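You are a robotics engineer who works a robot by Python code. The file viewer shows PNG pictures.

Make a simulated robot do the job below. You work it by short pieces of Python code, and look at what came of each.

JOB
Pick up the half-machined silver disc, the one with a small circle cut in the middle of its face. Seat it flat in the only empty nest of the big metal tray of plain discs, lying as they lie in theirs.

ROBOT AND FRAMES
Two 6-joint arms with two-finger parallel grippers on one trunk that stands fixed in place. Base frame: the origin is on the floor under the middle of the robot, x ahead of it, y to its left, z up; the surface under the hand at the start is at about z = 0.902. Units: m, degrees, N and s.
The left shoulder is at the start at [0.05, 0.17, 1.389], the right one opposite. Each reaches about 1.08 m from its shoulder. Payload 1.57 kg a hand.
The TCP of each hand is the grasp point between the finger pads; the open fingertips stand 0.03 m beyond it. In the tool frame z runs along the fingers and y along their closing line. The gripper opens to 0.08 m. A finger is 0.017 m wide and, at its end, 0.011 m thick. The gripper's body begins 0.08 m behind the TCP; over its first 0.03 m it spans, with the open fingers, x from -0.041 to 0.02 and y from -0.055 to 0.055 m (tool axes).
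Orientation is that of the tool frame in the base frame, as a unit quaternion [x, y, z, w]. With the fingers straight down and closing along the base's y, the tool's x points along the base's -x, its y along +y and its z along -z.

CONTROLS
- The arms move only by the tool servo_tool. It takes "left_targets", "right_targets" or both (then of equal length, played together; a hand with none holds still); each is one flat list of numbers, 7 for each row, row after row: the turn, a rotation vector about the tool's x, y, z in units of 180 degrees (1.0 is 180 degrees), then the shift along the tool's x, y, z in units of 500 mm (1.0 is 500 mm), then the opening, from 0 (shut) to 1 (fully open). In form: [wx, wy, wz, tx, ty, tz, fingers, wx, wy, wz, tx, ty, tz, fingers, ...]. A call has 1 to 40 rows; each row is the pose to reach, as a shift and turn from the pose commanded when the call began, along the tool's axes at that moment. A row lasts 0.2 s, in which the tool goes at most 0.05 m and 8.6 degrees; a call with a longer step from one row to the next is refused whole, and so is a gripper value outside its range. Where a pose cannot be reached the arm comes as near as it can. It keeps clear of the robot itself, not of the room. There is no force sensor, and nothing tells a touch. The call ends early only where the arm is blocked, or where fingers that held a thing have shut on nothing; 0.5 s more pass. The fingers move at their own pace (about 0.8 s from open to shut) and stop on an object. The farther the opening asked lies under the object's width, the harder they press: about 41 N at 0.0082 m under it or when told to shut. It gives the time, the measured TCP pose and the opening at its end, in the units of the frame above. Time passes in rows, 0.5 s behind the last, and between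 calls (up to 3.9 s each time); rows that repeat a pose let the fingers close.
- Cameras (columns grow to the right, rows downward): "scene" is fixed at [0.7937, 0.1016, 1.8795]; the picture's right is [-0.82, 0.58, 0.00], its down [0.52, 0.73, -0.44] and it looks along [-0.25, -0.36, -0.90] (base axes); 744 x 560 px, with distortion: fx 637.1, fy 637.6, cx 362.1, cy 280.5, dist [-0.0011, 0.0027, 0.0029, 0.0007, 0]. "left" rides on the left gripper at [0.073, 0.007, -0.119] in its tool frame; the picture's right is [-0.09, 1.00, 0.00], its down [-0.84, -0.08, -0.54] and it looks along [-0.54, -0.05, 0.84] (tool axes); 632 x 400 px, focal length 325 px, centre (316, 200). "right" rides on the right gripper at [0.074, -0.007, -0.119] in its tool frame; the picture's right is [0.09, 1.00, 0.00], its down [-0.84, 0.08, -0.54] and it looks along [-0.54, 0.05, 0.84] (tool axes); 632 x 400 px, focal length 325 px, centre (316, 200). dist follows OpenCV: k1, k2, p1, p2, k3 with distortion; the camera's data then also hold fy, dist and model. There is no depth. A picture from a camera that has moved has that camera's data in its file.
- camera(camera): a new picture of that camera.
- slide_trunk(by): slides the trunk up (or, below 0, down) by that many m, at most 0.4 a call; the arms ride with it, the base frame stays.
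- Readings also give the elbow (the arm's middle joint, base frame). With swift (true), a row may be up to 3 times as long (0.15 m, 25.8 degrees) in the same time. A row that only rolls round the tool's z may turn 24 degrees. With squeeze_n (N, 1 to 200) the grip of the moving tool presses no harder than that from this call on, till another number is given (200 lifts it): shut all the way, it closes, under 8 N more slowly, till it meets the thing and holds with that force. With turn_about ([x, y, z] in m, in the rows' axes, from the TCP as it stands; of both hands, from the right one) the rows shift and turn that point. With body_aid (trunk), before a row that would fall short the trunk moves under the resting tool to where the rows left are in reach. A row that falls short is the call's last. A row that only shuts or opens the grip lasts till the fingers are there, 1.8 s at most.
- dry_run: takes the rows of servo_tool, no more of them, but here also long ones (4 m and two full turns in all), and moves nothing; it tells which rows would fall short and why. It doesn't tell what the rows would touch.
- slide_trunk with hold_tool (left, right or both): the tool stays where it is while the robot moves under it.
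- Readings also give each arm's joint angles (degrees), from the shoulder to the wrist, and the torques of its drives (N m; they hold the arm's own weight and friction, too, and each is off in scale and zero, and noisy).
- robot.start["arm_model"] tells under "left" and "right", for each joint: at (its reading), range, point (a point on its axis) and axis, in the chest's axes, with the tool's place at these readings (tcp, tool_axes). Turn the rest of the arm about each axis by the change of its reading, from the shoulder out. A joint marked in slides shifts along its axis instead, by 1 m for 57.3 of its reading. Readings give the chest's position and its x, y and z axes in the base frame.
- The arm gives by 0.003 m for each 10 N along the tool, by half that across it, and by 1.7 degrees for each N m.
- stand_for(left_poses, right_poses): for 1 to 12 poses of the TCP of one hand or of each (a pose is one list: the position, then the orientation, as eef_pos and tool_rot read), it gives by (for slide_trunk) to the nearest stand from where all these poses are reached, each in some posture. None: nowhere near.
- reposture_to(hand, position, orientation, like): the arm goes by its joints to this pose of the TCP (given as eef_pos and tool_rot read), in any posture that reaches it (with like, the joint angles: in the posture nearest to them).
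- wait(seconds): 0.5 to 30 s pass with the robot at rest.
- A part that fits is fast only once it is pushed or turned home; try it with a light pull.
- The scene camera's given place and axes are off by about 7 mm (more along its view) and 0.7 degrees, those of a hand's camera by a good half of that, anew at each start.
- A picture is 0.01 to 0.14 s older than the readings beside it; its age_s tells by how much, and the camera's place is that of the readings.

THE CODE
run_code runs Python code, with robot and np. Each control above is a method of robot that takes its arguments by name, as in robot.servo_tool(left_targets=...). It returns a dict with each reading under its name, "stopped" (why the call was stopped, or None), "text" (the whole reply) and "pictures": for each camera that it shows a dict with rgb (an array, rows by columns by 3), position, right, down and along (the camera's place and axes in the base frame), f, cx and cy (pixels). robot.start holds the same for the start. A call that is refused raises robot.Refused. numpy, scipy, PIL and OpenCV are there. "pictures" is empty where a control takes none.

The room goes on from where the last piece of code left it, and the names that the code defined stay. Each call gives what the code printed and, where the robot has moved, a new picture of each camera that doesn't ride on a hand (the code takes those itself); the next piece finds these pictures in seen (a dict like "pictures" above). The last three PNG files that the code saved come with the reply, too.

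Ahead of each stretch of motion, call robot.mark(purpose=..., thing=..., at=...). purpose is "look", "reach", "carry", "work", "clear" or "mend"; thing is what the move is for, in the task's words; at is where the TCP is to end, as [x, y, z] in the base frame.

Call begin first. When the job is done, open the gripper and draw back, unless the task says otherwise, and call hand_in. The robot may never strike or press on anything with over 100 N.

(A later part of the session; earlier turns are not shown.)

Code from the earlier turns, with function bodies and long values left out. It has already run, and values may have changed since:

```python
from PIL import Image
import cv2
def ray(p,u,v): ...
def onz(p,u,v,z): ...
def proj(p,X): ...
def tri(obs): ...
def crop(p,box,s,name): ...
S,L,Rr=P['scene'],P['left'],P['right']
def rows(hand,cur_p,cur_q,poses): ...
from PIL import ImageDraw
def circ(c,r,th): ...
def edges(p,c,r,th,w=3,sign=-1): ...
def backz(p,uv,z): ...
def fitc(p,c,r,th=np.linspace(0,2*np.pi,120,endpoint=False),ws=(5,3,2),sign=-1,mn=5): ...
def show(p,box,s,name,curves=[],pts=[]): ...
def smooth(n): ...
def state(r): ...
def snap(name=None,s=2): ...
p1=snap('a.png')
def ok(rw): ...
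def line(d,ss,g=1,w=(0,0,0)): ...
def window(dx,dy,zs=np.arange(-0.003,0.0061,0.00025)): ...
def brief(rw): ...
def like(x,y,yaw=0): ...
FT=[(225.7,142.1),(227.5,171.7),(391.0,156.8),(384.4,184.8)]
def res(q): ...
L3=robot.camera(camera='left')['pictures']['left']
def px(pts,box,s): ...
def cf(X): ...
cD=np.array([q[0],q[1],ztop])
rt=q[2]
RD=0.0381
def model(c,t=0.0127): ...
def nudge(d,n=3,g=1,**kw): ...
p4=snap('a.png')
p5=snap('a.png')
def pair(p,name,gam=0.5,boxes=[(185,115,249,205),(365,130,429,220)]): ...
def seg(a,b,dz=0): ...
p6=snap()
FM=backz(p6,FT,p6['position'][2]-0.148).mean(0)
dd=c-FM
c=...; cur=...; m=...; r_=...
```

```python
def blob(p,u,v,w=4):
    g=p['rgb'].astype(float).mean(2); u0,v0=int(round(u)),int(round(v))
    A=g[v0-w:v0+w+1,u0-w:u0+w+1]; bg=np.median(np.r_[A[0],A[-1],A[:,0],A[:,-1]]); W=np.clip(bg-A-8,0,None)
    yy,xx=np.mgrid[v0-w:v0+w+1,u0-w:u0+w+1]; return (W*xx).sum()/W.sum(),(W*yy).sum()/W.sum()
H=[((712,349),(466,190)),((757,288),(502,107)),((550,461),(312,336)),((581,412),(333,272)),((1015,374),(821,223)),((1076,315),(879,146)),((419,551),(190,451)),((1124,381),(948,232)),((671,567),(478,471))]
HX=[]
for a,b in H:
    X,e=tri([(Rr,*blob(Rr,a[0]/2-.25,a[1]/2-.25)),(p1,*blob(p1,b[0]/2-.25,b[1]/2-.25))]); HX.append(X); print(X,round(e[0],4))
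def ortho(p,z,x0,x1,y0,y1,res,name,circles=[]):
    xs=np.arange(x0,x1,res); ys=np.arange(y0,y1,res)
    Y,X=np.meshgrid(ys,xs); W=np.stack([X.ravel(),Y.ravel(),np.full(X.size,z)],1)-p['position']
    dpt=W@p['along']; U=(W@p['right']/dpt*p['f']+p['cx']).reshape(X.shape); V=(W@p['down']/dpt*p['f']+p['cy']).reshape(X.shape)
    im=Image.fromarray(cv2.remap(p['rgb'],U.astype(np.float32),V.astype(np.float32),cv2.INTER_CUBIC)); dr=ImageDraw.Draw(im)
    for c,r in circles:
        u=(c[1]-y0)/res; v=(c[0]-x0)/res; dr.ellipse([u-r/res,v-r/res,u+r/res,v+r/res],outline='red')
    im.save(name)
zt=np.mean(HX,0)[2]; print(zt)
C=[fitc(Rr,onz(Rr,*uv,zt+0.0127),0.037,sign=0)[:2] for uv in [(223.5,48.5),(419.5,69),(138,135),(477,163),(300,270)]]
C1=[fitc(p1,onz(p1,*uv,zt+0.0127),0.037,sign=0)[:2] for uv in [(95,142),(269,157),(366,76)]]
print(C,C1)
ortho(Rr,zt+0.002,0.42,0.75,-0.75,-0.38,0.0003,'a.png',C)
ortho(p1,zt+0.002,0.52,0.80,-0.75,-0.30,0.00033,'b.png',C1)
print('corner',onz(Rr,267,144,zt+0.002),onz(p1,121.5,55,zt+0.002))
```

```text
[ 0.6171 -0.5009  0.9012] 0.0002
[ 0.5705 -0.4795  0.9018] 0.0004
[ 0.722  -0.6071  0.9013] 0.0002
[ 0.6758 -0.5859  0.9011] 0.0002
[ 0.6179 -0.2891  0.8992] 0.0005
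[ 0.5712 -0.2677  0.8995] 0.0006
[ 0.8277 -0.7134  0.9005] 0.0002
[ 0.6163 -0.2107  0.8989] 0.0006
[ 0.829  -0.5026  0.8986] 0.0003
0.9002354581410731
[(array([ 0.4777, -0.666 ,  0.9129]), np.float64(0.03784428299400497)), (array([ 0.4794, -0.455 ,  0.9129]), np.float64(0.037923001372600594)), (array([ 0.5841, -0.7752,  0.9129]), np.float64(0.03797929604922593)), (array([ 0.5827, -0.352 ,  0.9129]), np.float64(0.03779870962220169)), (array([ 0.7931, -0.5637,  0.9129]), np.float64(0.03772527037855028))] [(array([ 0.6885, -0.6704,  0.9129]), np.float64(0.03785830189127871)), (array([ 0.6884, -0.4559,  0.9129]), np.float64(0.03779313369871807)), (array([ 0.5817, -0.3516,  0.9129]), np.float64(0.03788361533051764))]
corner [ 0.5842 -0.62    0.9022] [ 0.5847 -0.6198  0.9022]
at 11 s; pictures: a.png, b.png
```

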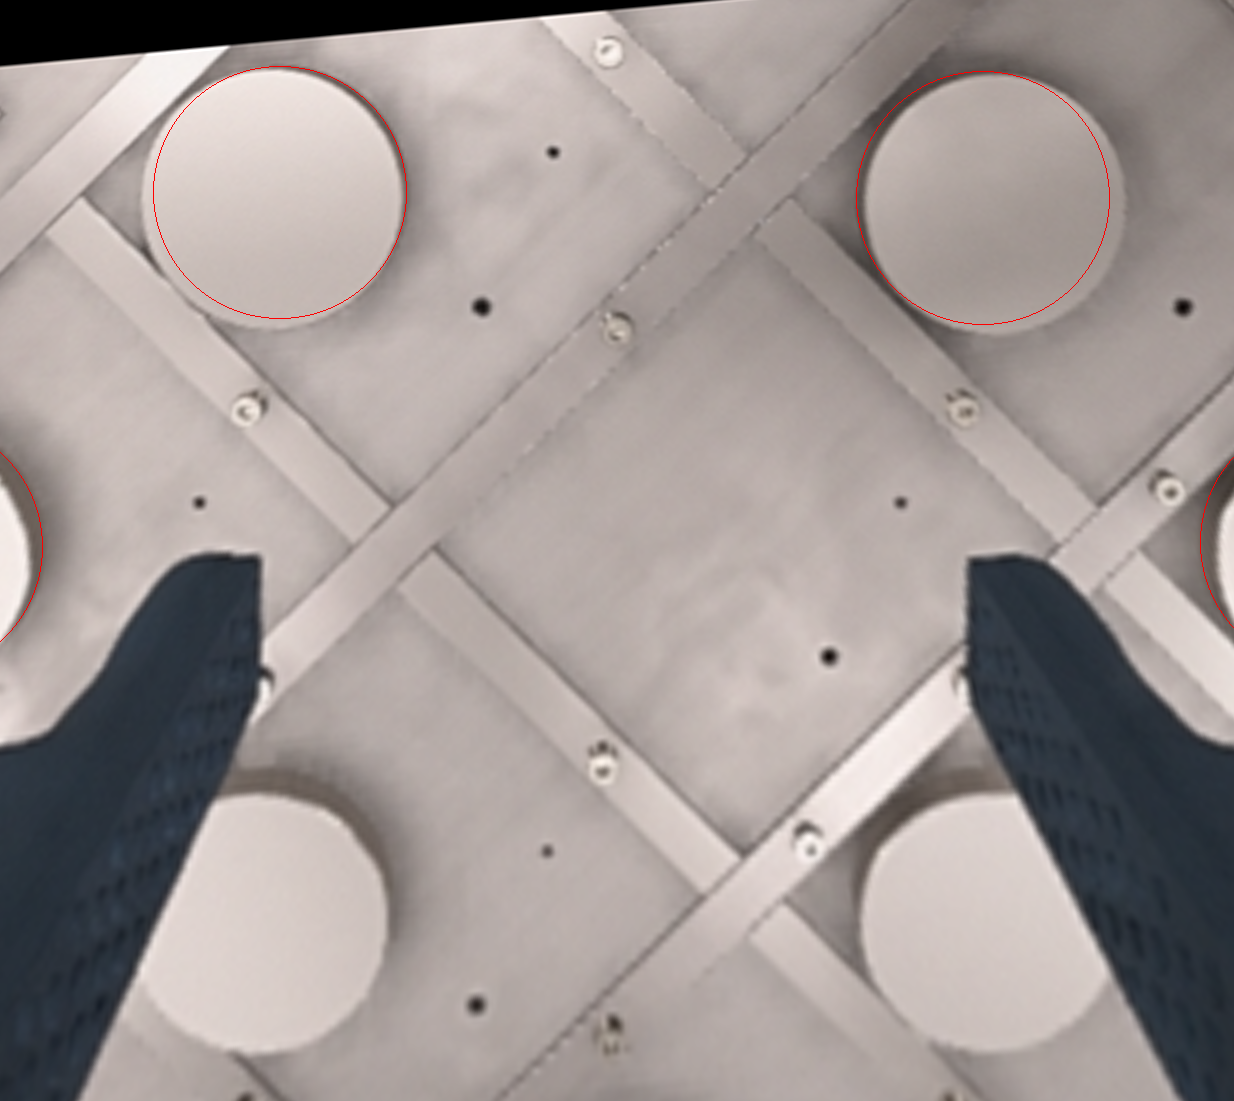

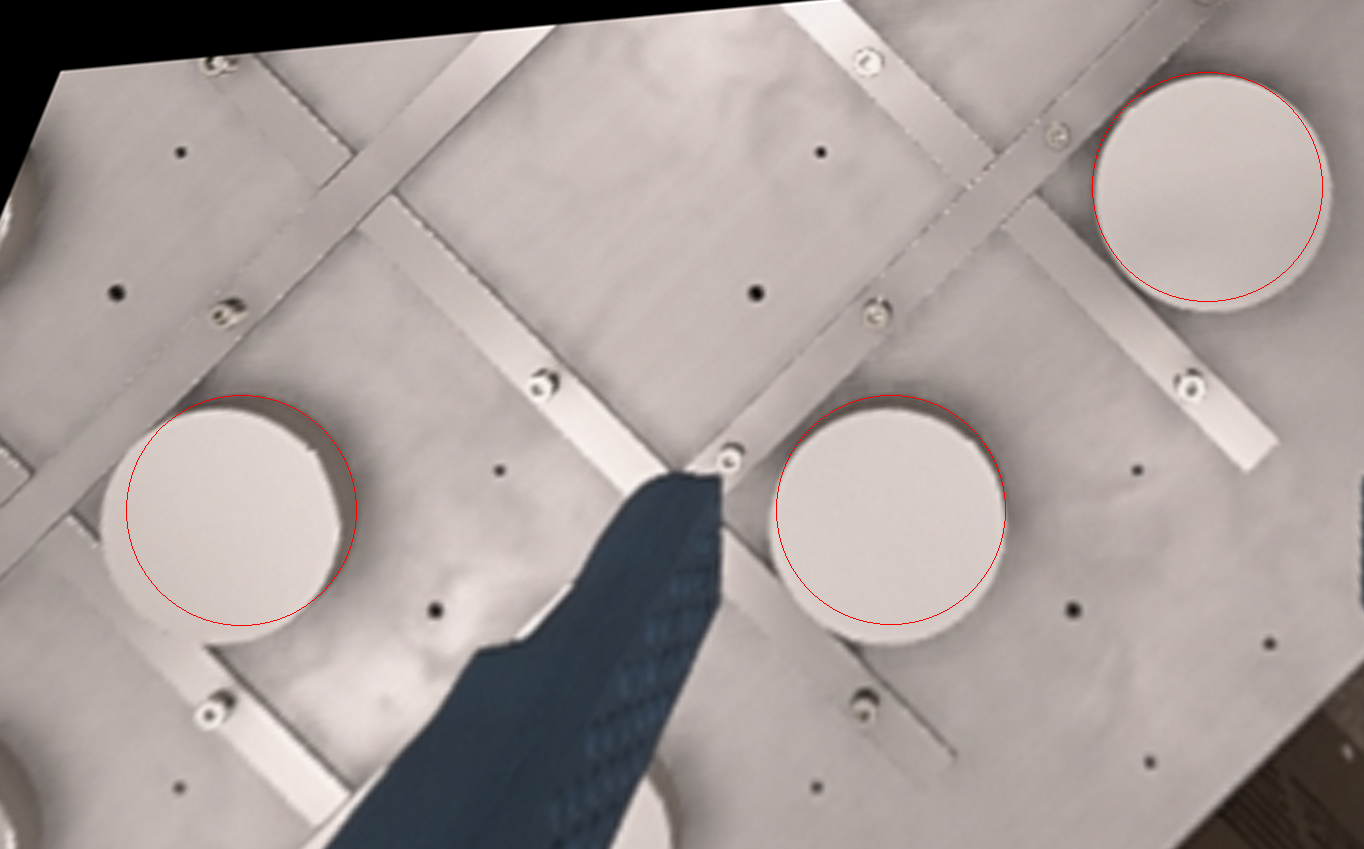

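```python
robot.mark(purpose='carry',thing='half-machined silver disc',at=[0.585,-0.559,0.935])
cur=robot.slide_trunk(by=0.06); print(state(cur))
p8=snap()
def held(p):
    c,r_,m,e=fitc(p,p['position']+[0.0734,0.0028,-0.1408],rt,th=np.radians(np.linspace(-100,100,90)),ws=(4,2),mn=8,sign=0); return c,r_,m
c,r_,m=held(p8); print(c-p8['position'],r_,m)
if cur['right_width']>0.073 and np.linalg.norm(c-p8['position']-[0.0734,0.0028,-0.1408])<0.002 and abs(r_-0.03715)<0.001:
    z=1.168-0.135-0.0235+0.0042+0.06
    try:
        cur=robot.reposture_to(hand='right',position=[0.585,-0.559,z],orientation=[0,1,0,0],like=like(0.585,-0.559)); print(cur['text'])
    except robot.Refused as e: print('refused',e)
p9=snap('a.png'); print({k:v for k,v in p9.items() if k!='rgb'})
c,r_,m=held(p9); print(c-p9['position'],r_,m)
L4=robot.camera(camera='left')['pictures']['left']; crop(L4,(0,0,632,400),2,'b.png')
```

```text
{'clock': 12.1, 'right_eef_pos': [0.7846, -0.0574, 1.0721], 'right_tool_rot': [0.001, 1.0, 0.0, -0.003], 'right_width': 0.0749, 'right_joint angles': [-8.7, 0.0, 9.8, 9.8, 0.0, -90.2, 8.7], 'right_joint torques': [0.08, -0.01, -0.47, -0.24, 0.02, -0.13, -0.02], 'chest position': [0.0024, 0.0002, 1.2945], 'left_eef_pos': [0.7936, 0.1702, 1.0731], 'stopped': None}
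[ 0.0734  0.0027 -0.1408] 0.037132409589061326 6.535165502660409e-05
clock: 14.8
left_eef_pos: [0.7943, 0.17, 1.0738]
left_tool_rot: [0.0, 1.0, 0.001, 0.0]
left_width: 0.0799
left_joint angles: [0.0, 0.0, 9.8, 9.8, -0.1, -90.0, 0.0]
left_joint torques: [0.0, -0.06, 0.01, -0.31, -0.03, -0.02, -0.02]
left_elbow: [0.6926, 0.1669, 1.296]
right_eef_pos: [0.5866, -0.5612, 1.073]
right_tool_rot: [0.001, 1.0, 0.001, -0.003]
right_width: 0.0749
right_joint angles: [36.0, 0.0, 7.5, 7.5, -0.1, -90.2, -36.0]
right_joint torques: [-0.55, 0.01, 0.11, -0.36, -0.12, -0.02, 0.07]
right_elbow: [0.507, -0.5015, 1.2914]
trunk travel left (down, up): [-0.8, 0.17]
chest position: [0.0022, -0.0008, 1.2949]
chest axes: [[1.0, -0.0001, -0.0016], [0.0001, 1.0, 0.0007], [0.0016, -0.0007, 1.0]]
{'position': array([ 0.5138, -0.5661,  1.1936]), 'right': array([-0.091 ,  0.9959,  0.0027]), 'down': array([0.8393, 0.0752, 0.5384]), 'along': array([ 0.5359,  0.0512, -0.8427]), 'f': 324.9, 'cx': 316.0, 'cy': 200.0, 'age_s': 0.031}
[ 0.0729  0.0031 -0.1408] 0.03706957141427585 0.00013248092972182463
at 15 s; pictures: scene, a.png, b.png
```

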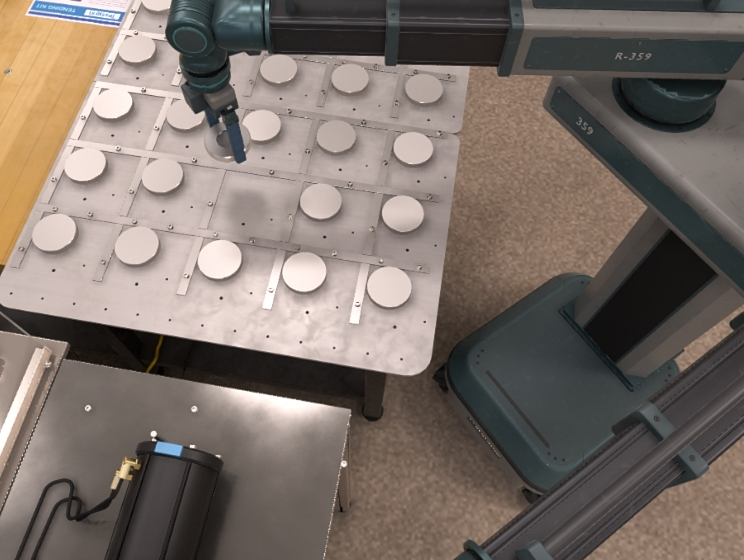

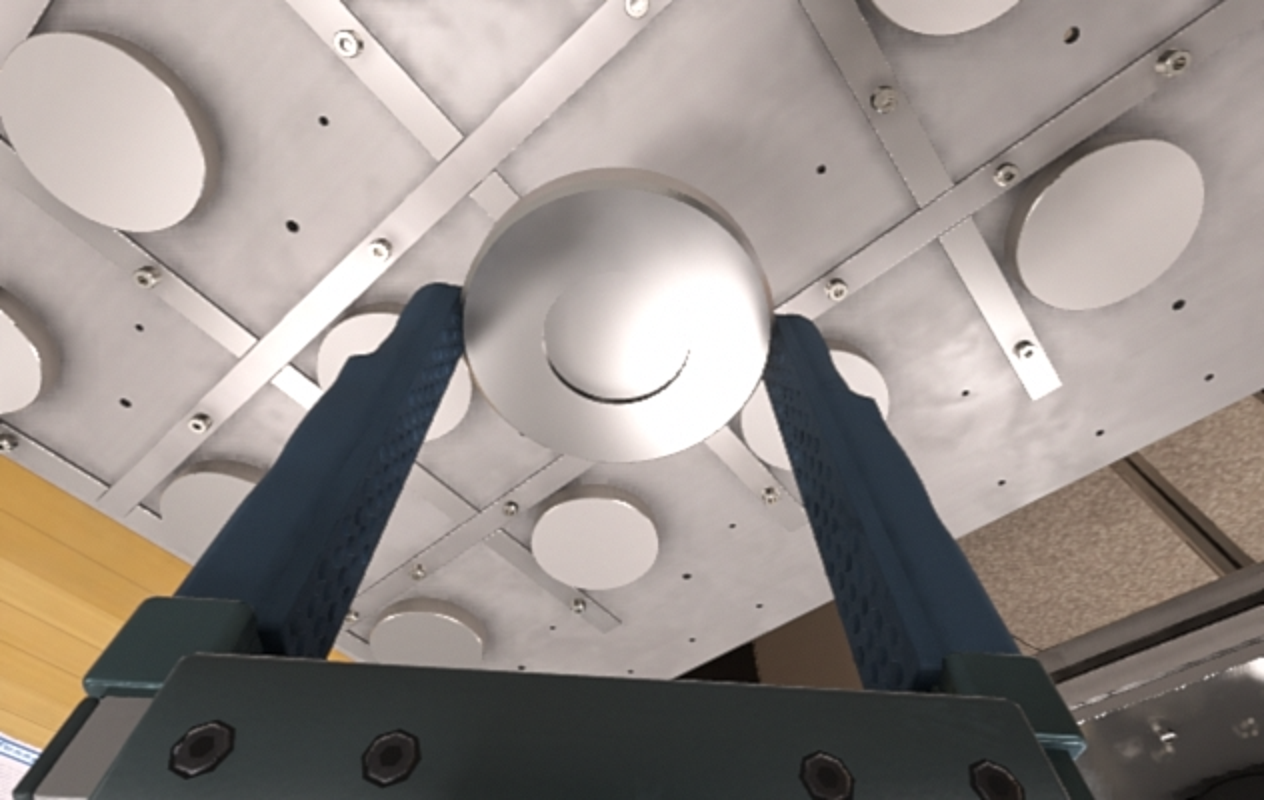

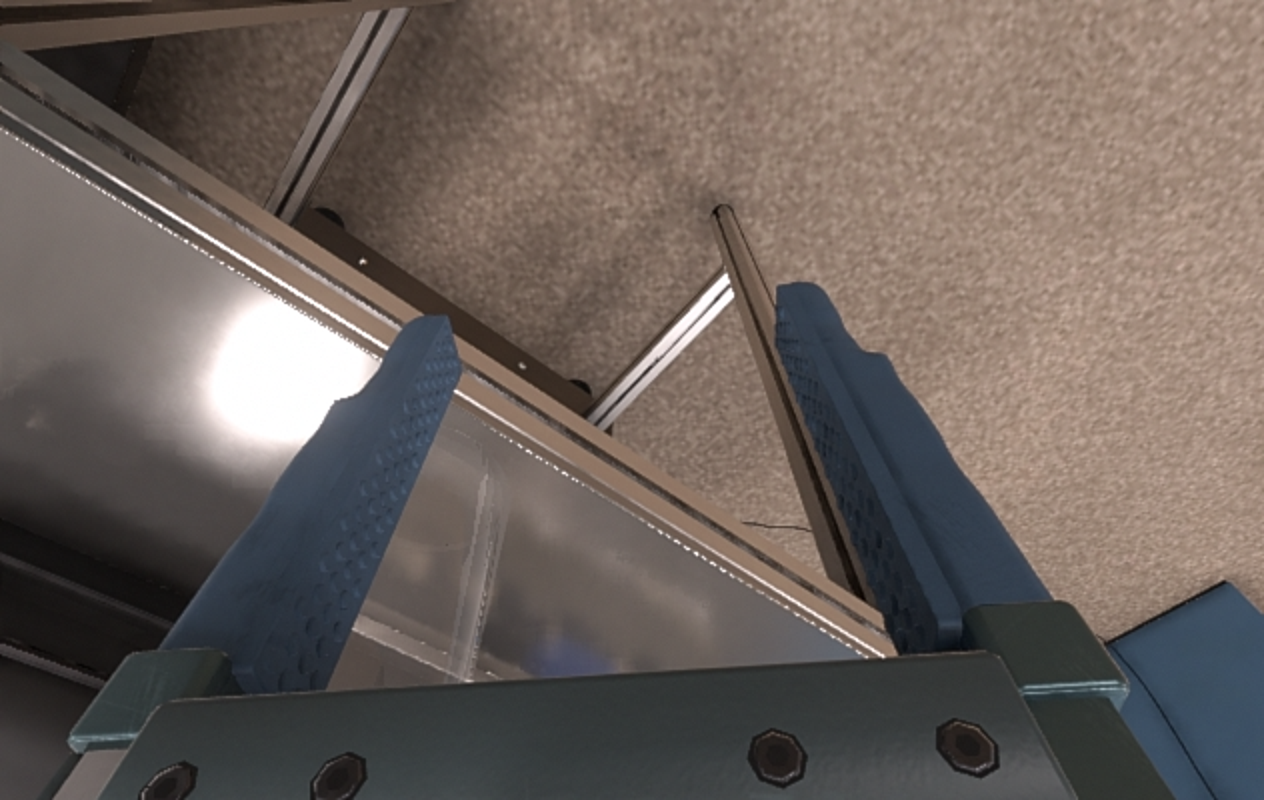

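```python
fing=np.array([0.794+0.01,0.170-0.055])
for nm,p,a,b in [('L',L,(150,14),(835,505)),('L4',L4,(0,45),(880,608)),('L3',L3,(0,118),(870,657))]:
    out=[]
    for z in [0.98,0.94,0.90,0.86]:
        A=onz(p,a[0]/2,a[1]/2,z)[:2];B=onz(p,b[0]/2,b[1]/2,z)[:2];t=(B-A)/np.linalg.norm(B-A);n=np.array([-t[1],t[0]]); out.append(round((fing-A)@n,3))
    print(nm,out)
for i,b in [(1,(821,169)),(4,(1178,304))]: 
    print(HX[i],onz(p9,*blob(p9,b[0]/2-.25,b[1]/2-.25),0.9015))
for a,b in [((421,259),(323,121)),((757,288),(821,169))]:
    print(tri([(Rr,*blob(Rr,a[0]/2-.25,a[1]/2-.25)),(p9,*blob(p9,b[0]/2-.25,b[1]/2-.25))]))
print('corner',onz(p9,247,84.7,0.9035),'disc',c)
```

```text
L [np.float64(0.031), np.float64(0.049), np.float64(0.066), np.float64(0.083)]
L4 [np.float64(0.024), np.float64(0.048), np.float64(0.071), np.float64(0.095)]
L3 [np.float64(0.019), np.float64(0.047), np.float64(0.075), np.float64(0.104)]
[ 0.5705 -0.4795  0.9018] [ 0.5734 -0.4776  0.9015]
[ 0.6179 -0.2891  0.8992] [ 0.6203 -0.2878  0.9015]
(array([ 0.5747, -0.6933,  0.8926]), [np.float64(0.00012552146159248203), np.float64(0.00012552146159272747)])
(array([ 0.5744, -0.4767,  0.8945]), [np.float64(0.0012471008637415667), np.float64(0.001247100863741636)])
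corner [ 0.586  -0.6185  0.9035] disc [ 0.5867 -0.563   1.0528]
at 15 s; pictures: none, as the robot has not moved
```

```python
robot.mark(purpose='carry',thing='half-machined silver disc',at=[0.585,-0.559,0.935])
cur=robot.slide_trunk(by=-0.126); print(cur['text'])
p10=snap('a.png'); print({k:v for k,v in p10.items() if k!='rgb'})
c,r_,m=held(p10); print(c,c-p10['position'],r_,m)
ortho(p10,0.9035,0.51,0.72,-0.72,-0.44,0.00022,'b.png',[(c,RD)])
```

```text
clock: 16.8
left_eef_pos: [0.7945, 0.1699, 0.947]
left_tool_rot: [0.0, 1.0, 0.001, 0.0]
left_width: 0.0799
left_joint angles: [0.0, 0.0, 9.8, 9.8, -0.1, -90.0, 0.0]
left_joint torques: [0.08, -0.08, -0.14, -0.19, 0.0, -0.01, -0.03]
left_elbow: [0.6932, 0.1714, 1.1706]
right_eef_pos: [0.5855, -0.5591, 0.9477]
right_tool_rot: [0.001, 1.0, 0.001, -0.003]
right_width: 0.0749
right_joint angles: [36.0, 0.0, 7.5, 7.5, -0.1, -90.1, -36.0]
right_joint torques: [-0.68, -0.01, 0.32, 0.33, -0.06, -0.02, 0.04]
right_elbow: [0.5034, -0.5007, 1.1699]
trunk travel left (down, up): [-0.674, 0.296]
chest position: [0.0016, -0.0009, 1.1688]
chest axes: [[1.0, 0.0, -0.0015], [0.0, 1.0, 0.0007], [0.0015, -0.0007, 1.0]]
{'position': array([ 0.5126, -0.5668,  1.0684]), 'right': array([-0.0924,  0.9958,  0.0016]), 'down': array([0.8389, 0.077 , 0.5389]), 'along': array([ 0.5364,  0.0512, -0.8424]), 'f': 324.9, 'cx': 316.0, 'cy': 200.0, 'age_s': 0.024}
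[ 0.5855 -0.5636  0.9276] [ 0.0729  0.0032 -0.1408] 0.03706464552045497 6.0440341587298524e-05
at 17 s; pictures: scene, a.png, b.png
```

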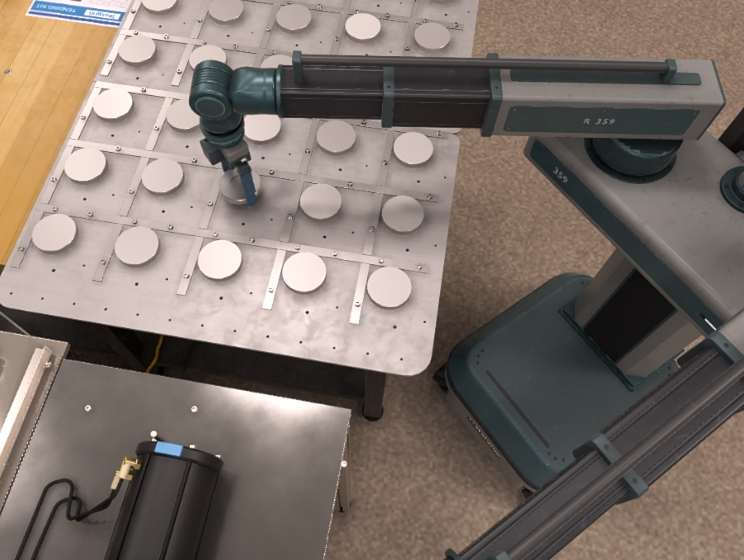

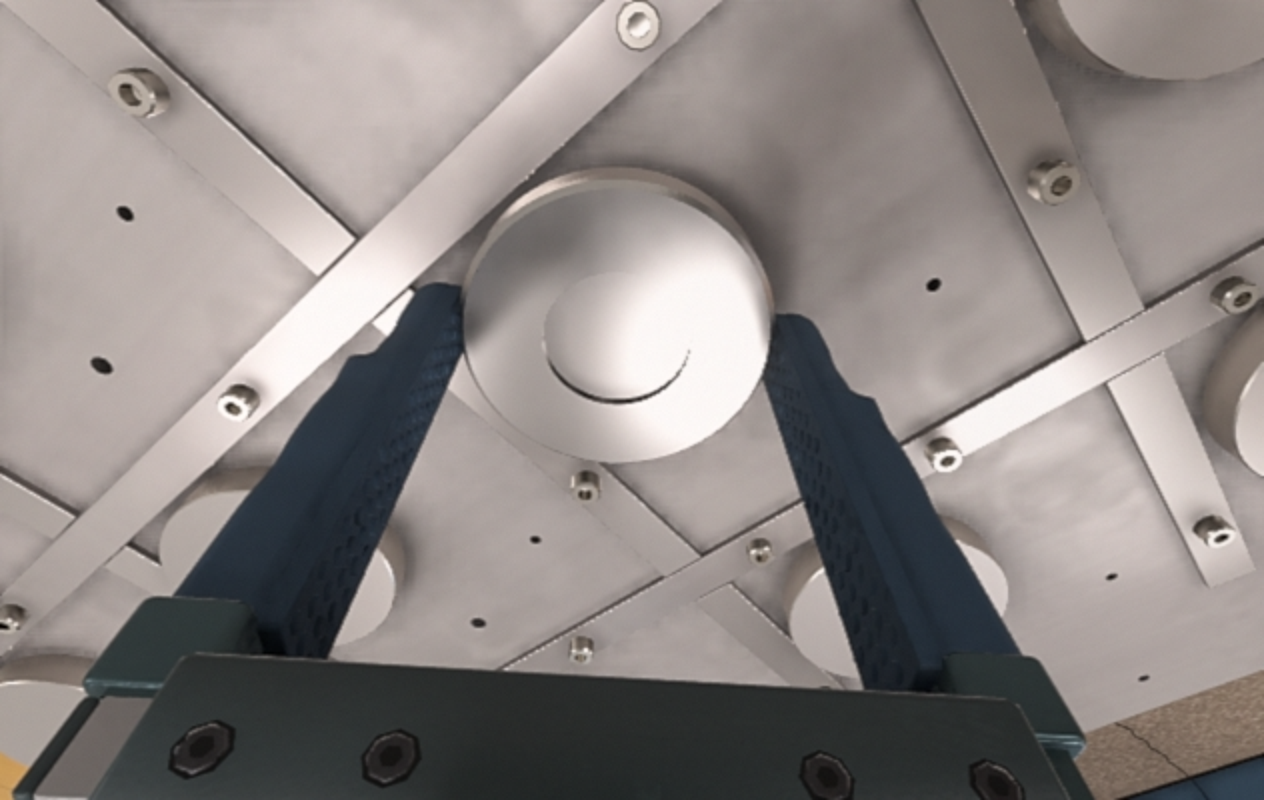

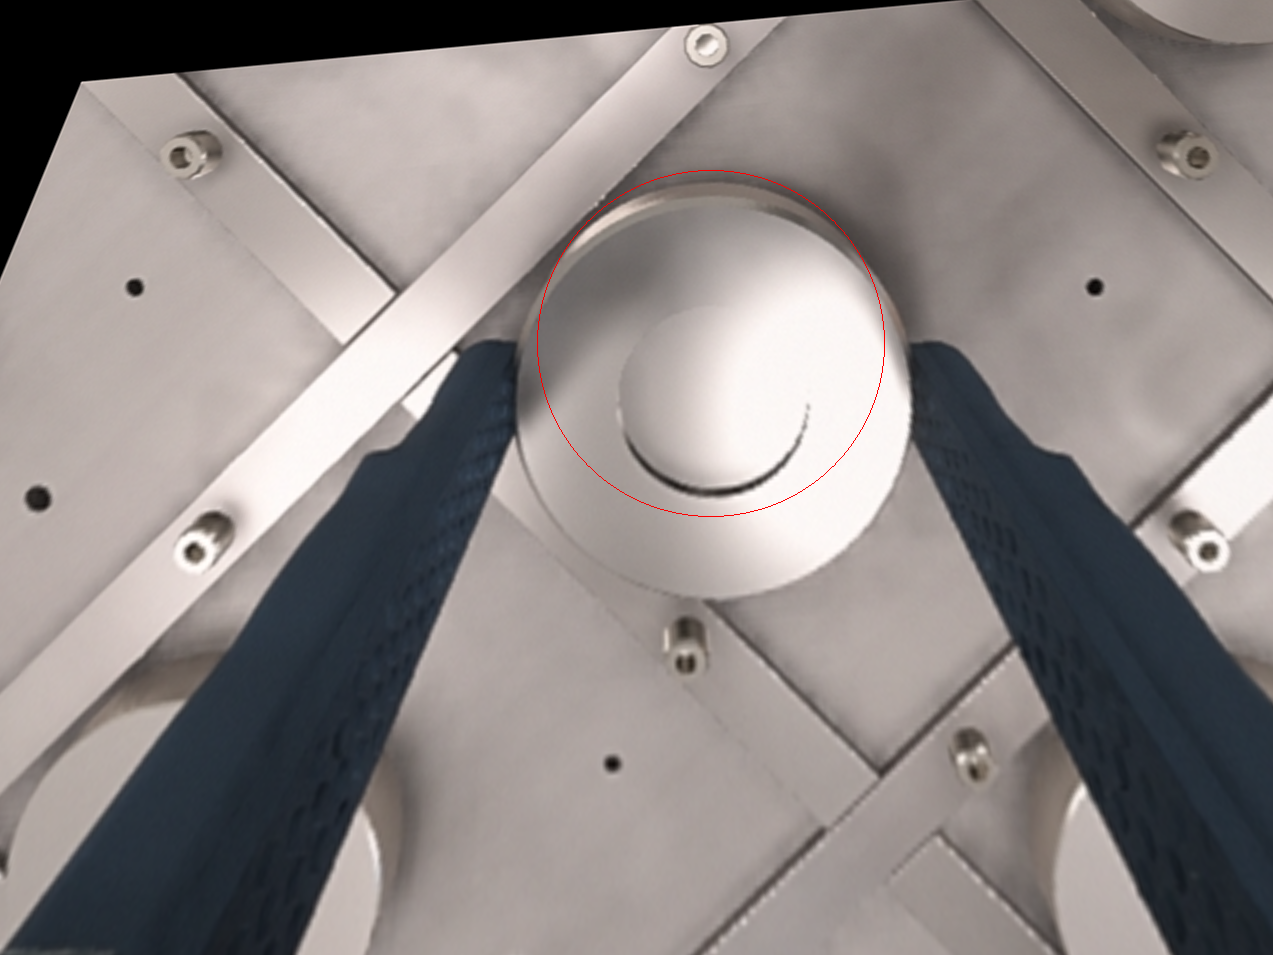

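```python
def rel(p,ps):
    q=dict(p); 
    for k in ['right','down','along']: q[k]=np.mean([a[k] for a in ps],0)
    q['position']=np.zeros(3); return q
q9,q10=rel(p9,[p9,p10]),rel(p10,[p9,p10])
h9=np.array([onz(q9,*blob(q9,a/2-.25,b/2-.25,w),-1) for a,b,w in [(323,121,5),(821,169,5),(292,226,6),(965,393,4)]])
h10=np.array([onz(q10,*blob(q10,a/2-.25,b/2-.25,w),-1) for a,b,w in [(125,213,7),(933,285,7),(101,366,9),(1111,576,5)]])
for i,j in [(0,1),(2,1),(2,3),(0,3)]:
    s9=np.linalg.norm(h9[i]-h9[j]); s10=np.linalg.norm(h10[i]-h10[j]); D=0.126*s9/(s10-s9); print(D,D*s10)
crop(p10,(170,20,360,180),7,'a.png'); crop(p10,(270,200,420,320),8,'b.png')
```

```text
0.16507613373790675 0.21137552534009804
0.16518028563481968 0.2373896130832519
0.16595237268873234 0.34301935807739337
0.16608580377715085 0.33391306161063095
at 17 s; pictures: a.png, b.png
```

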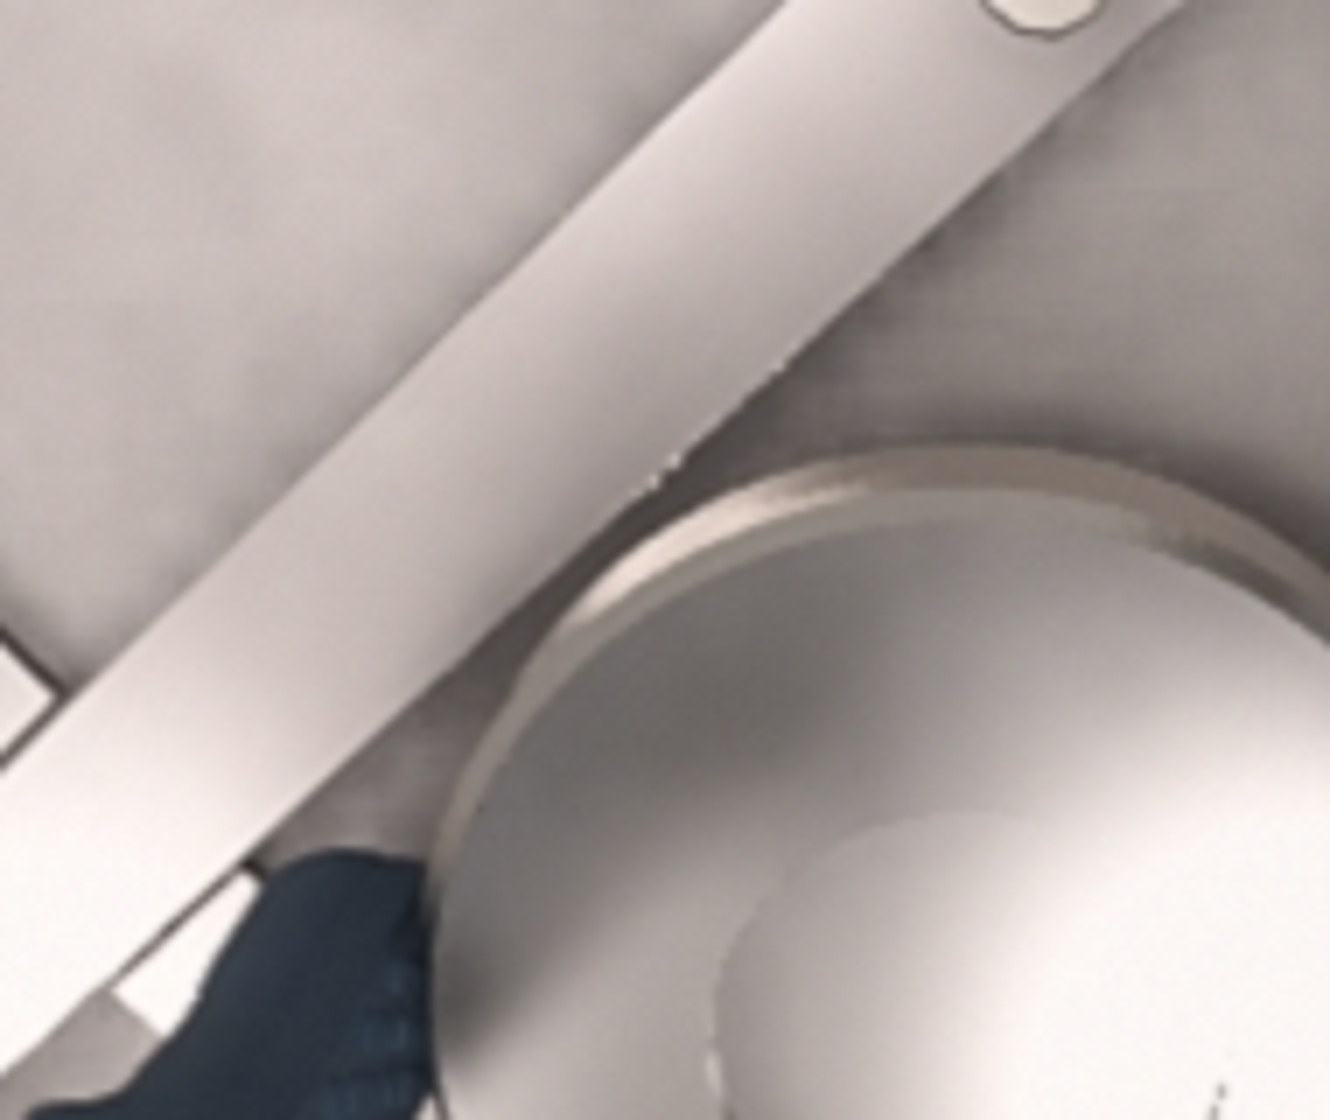

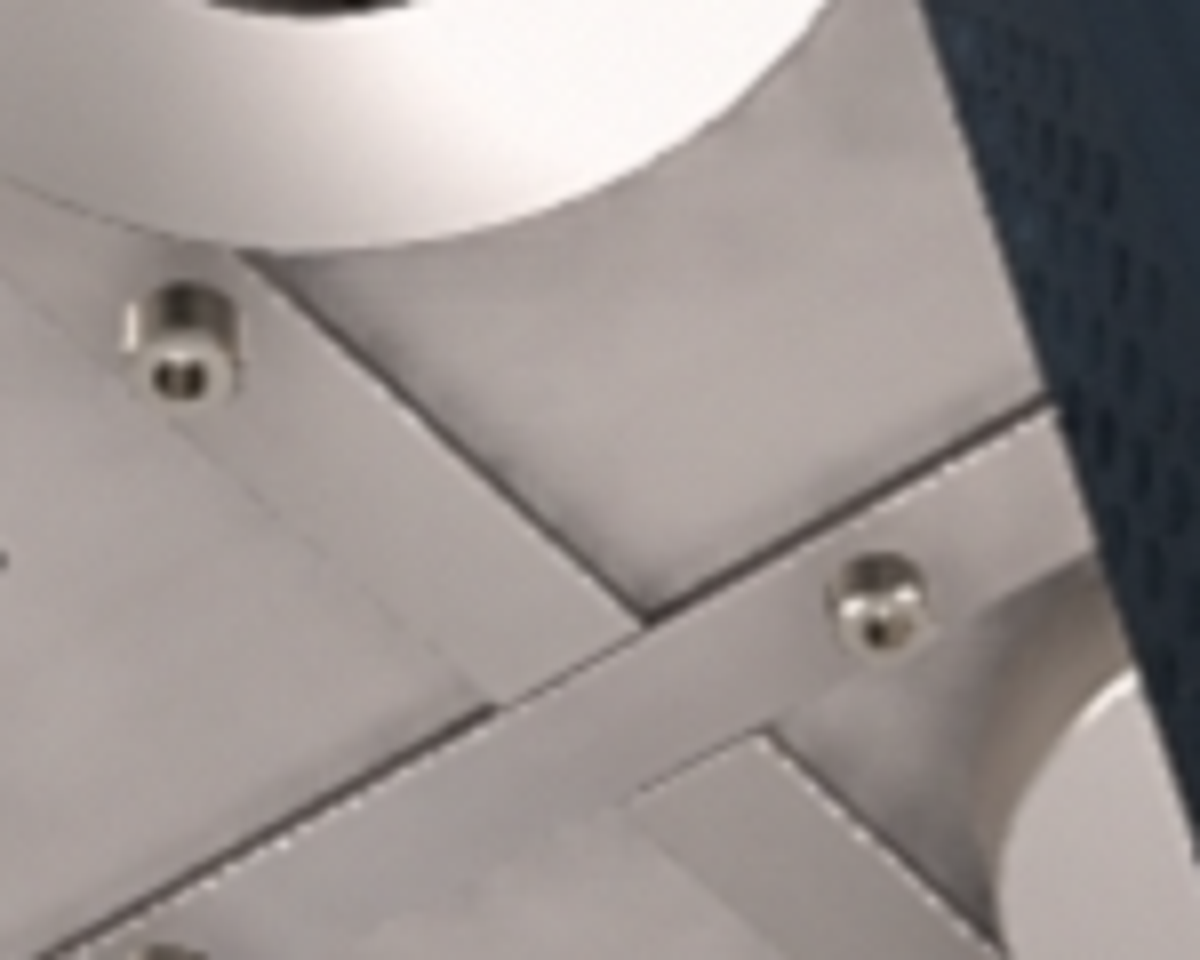

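```python
def gap(p,pts,z,c):
    A,B=backz(p,pts,z)[:,:2]; t=(B-A)/np.linalg.norm(B-A); return abs((c[:2]-A)@np.array([-t[1],t[0]]))-RD,t
zc=p10['position'][2]
for Dd in [0.165,0.1655,0.166]:
    print(Dd,gap(p10,px([(280,822),(1000,172)],(170,20),7),zc-Dd+0.0018,c),gap(p10,px([(252,857)],(170,20),7)+px([(652,610)],(270,200),8),zc-Dd,c))
# plain discs: centre minus corner
for p,uvc,uvd in [(Rr,(170.3,44.2),(223.5,48.5)),(Rr,(365,64),(419.5,69)),(Rr,(95,129.3),(138,135)),(p1,(53,136.5),(95,142)),(p1,(315,73.5),(366,76))]:
    cc=fitc(p,onz(p,*uvd,0.914),0.037,sign=0)[0]; print((cc-onz(p,*uvc,0.9035))[:2])
print('mine',(c-onz(p10,*px([(243,860)],(170,20),7)[0],zc-0.1637))[:2])
```

```text
0.165 (np.float64(0.00159639951615774), array([-0.701 ,  0.7132])) (np.float64(0.0017754680051887406), array([0.7045, 0.7097]))
0.1655 (np.float64(0.0015517544557613894), array([-0.701 ,  0.7132])) (np.float64(0.00204631860567709), array([0.7045, 0.7097]))
0.166 (np.float64(0.0015071093953651082), array([-0.701 ,  0.7132])) (np.float64(0.0023171692061654814), array([0.7045, 0.7097]))
[-0.0007  0.0585]
[0.0004 0.0577]
[-0.0001  0.0561]
[-0.0003  0.0556]
[-0.0024  0.0559]
mine [-0.0002  0.0564]
at 17 s; pictures: none, as the robot has not moved
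```

```python
robot.mark(purpose='carry',thing='half-machined silver disc',at=[0.5855,-0.559,0.935])
cur=robot.slide_trunk(by=-0.0122); print(cur['text'])
p11=snap('a.png'); print({k:v for k,v in p11.items() if k!='rgb'})
c,r_,m=held(p11); print(c,c-p11['position'],r_,m)
HW=p10['position']+h10*0.1655
def depth(p):
    q=rel(p,[p9,p10,p]); uv=proj(p,HW)
    h=np.array([onz(q,*blob(q,*blob(q,a,b,w),w),-1) for (a,b),w in zip(uv,[8,8,10,6])])
    return [0.1655*np.linalg.norm(h10[i]-h10[j])/np.linalg.norm(h[i]-h[j]) for i,j in [(0,1),(2,1),(2,3),(0,3)]]
print(depth(p11))
```

```text
clock: 17.6
left_eef_pos: [0.7939, 0.1695, 0.9344]
left_tool_rot: [0.0, 1.0, 0.001, 0.0]
left_width: 0.0799
left_joint angles: [0.0, 0.0, 9.8, 9.8, -0.1, -90.0, 0.1]
left_joint torques: [-0.05, -0.06, 0.18, -0.16, 0.0, -0.03, -0.03]
left_elbow: [0.6904, 0.1695, 1.1566]
right_eef_pos: [0.5863, -0.56, 0.9352]
right_tool_rot: [0.001, 1.0, 0.0, -0.002]
right_width: 0.0749
right_joint angles: [36.0, 0.0, 7.5, 7.5, -0.1, -90.1, -36.0]
right_joint torques: [0.73, -0.04, 0.88, 0.98, -0.26, 0.16, 0.01]
right_elbow: [0.5057, -0.5003, 1.1555]
trunk travel left (down, up): [-0.662, 0.308]
chest position: [0.0018, 0.0005, 1.1559]
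chest axes: [[1.0, 0.0, -0.0014], [0.0, 1.0, 0.0004], [0.0014, -0.0004, 1.0]]
{'position': array([ 0.5133, -0.5647,  1.0547]), 'right': array([-0.0915,  0.9958,  0.0014]), 'down': array([0.8384, 0.0762, 0.5398]), 'along': array([ 0.5374,  0.0505, -0.8418]), 'f': 324.9, 'cx': 316.0, 'cy': 200.0, 'age_s': 0.04}
[ 0.5865 -0.5616  0.9139] [ 0.0732  0.0031 -0.1408] 0.03710002381182425 7.562058807190214e-05
[np.float64(0.15276344761275468), np.float64(0.15281657767890555), np.float64(0.1527304017644013), np.float64(0.15269978374862225)]
at 18 s; pictures: scene, a.png
```

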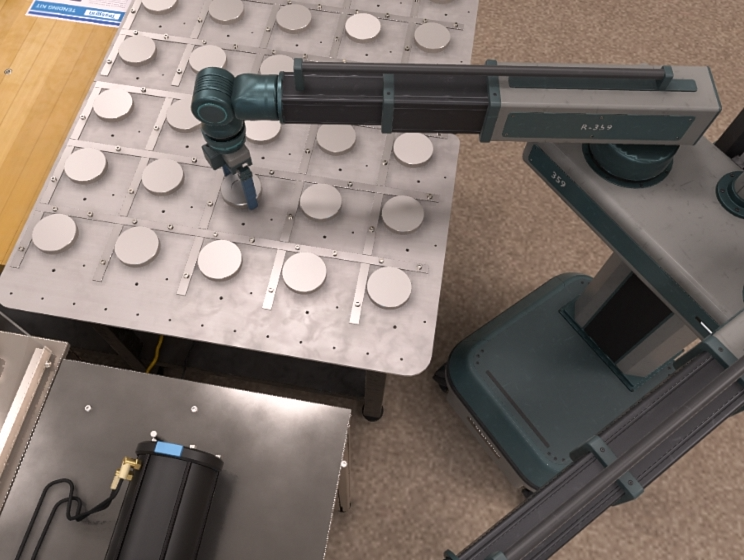

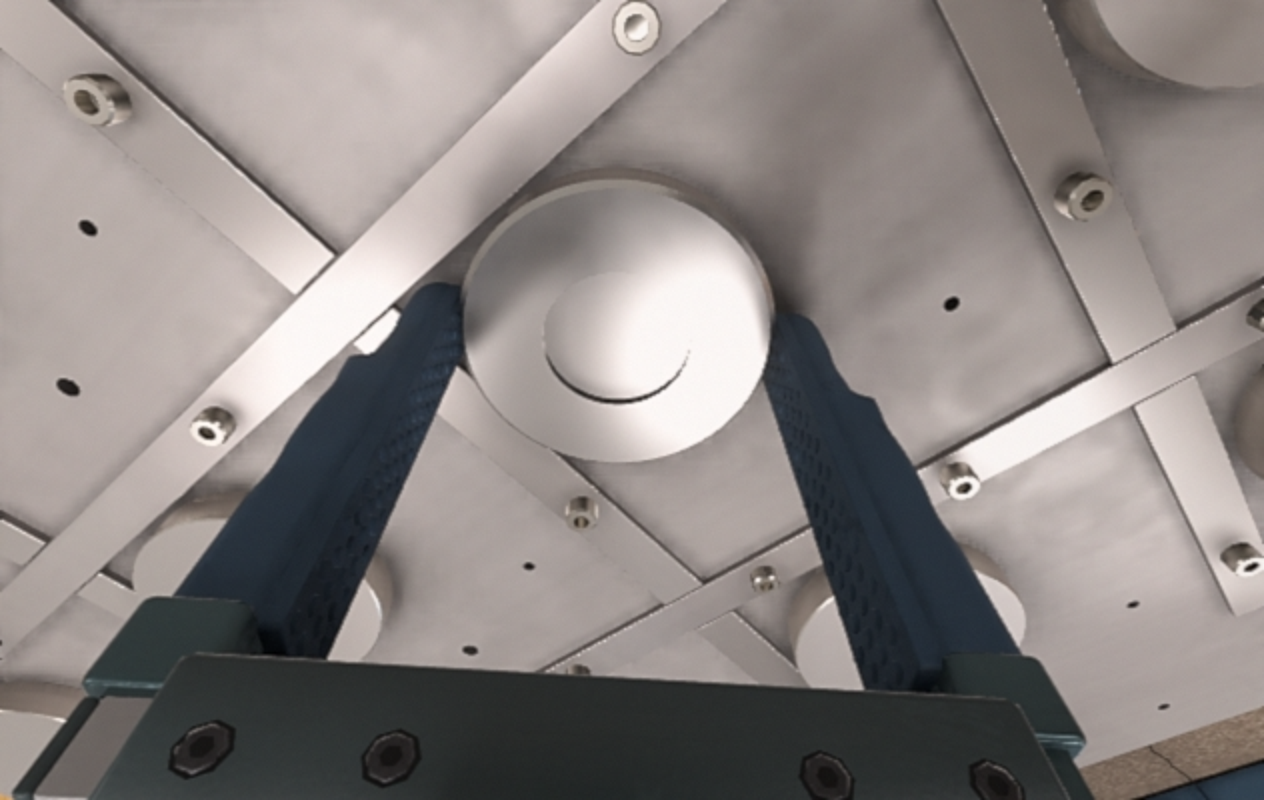

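```python
robot.mark(purpose='clear',thing='half-machined silver disc',at=[0.586,-0.560,1.085])
cur=robot.servo_tool(right_targets=[0,0,0,0,0,0,1.0]); print(state(cur))
p12=snap(); c,r_,m=held(p12); print(c-p12['position'],r_,m)
if cur['right_width']>0.079 and np.linalg.norm((c-p12['position'])[:2]-[0.0732,0.0031])<0.0016:
    cur=robot.slide_trunk(by=0.15); print(cur['text'])
p13=snap('a.png')
c,r_,m,e=fitc(p13,[0.586,-0.562,0.9145],rt,ws=(5,3,2),sign=0); print(c,r_,m)
ortho(p13,0.9035,0.50,0.76,-0.76,-0.40,0.0003,'b.png',[(c,RD)])
S2=robot.camera(camera='scene')['pictures']['scene']; crop(S2,(120,90,380,310),5,'c.png')
```

```text
{'clock': 18.5, 'right_eef_pos': [0.5854, -0.5595, 0.9356], 'right_tool_rot': [0.001, 1.0, 0.0, -0.003], 'right_width': 0.0802, 'right_joint angles': [36.0, 0.0, 7.5, 7.5, -0.1, -90.2, -36.0], 'right_joint torques': [0.15, -0.03, 0.35, 0.12, 0.04, -0.1, 0.0], 'chest position': [0.0019, 0.0003, 1.1561], 'left_eef_pos': [0.794, 0.1692, 0.9346], 'stopped': None}
[ 0.0727  0.0033 -0.1408] 0.03704363043926599 7.286771246972634e-05
clock: 20.7
left_eef_pos: [0.7945, 0.1692, 1.0831]
left_tool_rot: [0.0, 1.0, 0.001, 0.0]
left_width: 0.0799
left_joint angles: [0.0, 0.0, 9.8, 9.8, -0.1, -90.0, 0.0]
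left_joint torques: [0.37, -0.04, -0.52, 0.04, -0.02, -0.02, -0.04]
left_elbow: [0.6939, 0.1687, 1.3031]
right_eef_pos: [0.587, -0.5585, 1.0847]
right_tool_rot: [0.001, 1.0, 0.001, -0.003]
right_width: 0.0802
right_joint angles: [36.0, 0.0, 7.5, 7.5, -0.1, -90.2, -36.0]
right_joint torques: [-0.09, -0.05, -0.04, 0.11, -0.03, -0.03, -0.01]
right_elbow: [0.5057, -0.5015, 1.3111]
trunk travel left (down, up): [-0.812, 0.158]
chest position: [0.0023, -0.0014, 1.3066]
chest axes: [[1.0, 0.0, -0.0017], [0.0, 1.0, 0.0006], [0.0017, -0.0006, 1.0]]
[ 0.5848 -0.5645  0.9145] 0.036612330306432794 9.158124662494646e-05
at 21 s; pictures: scene, a.png, b.png, c.png
```

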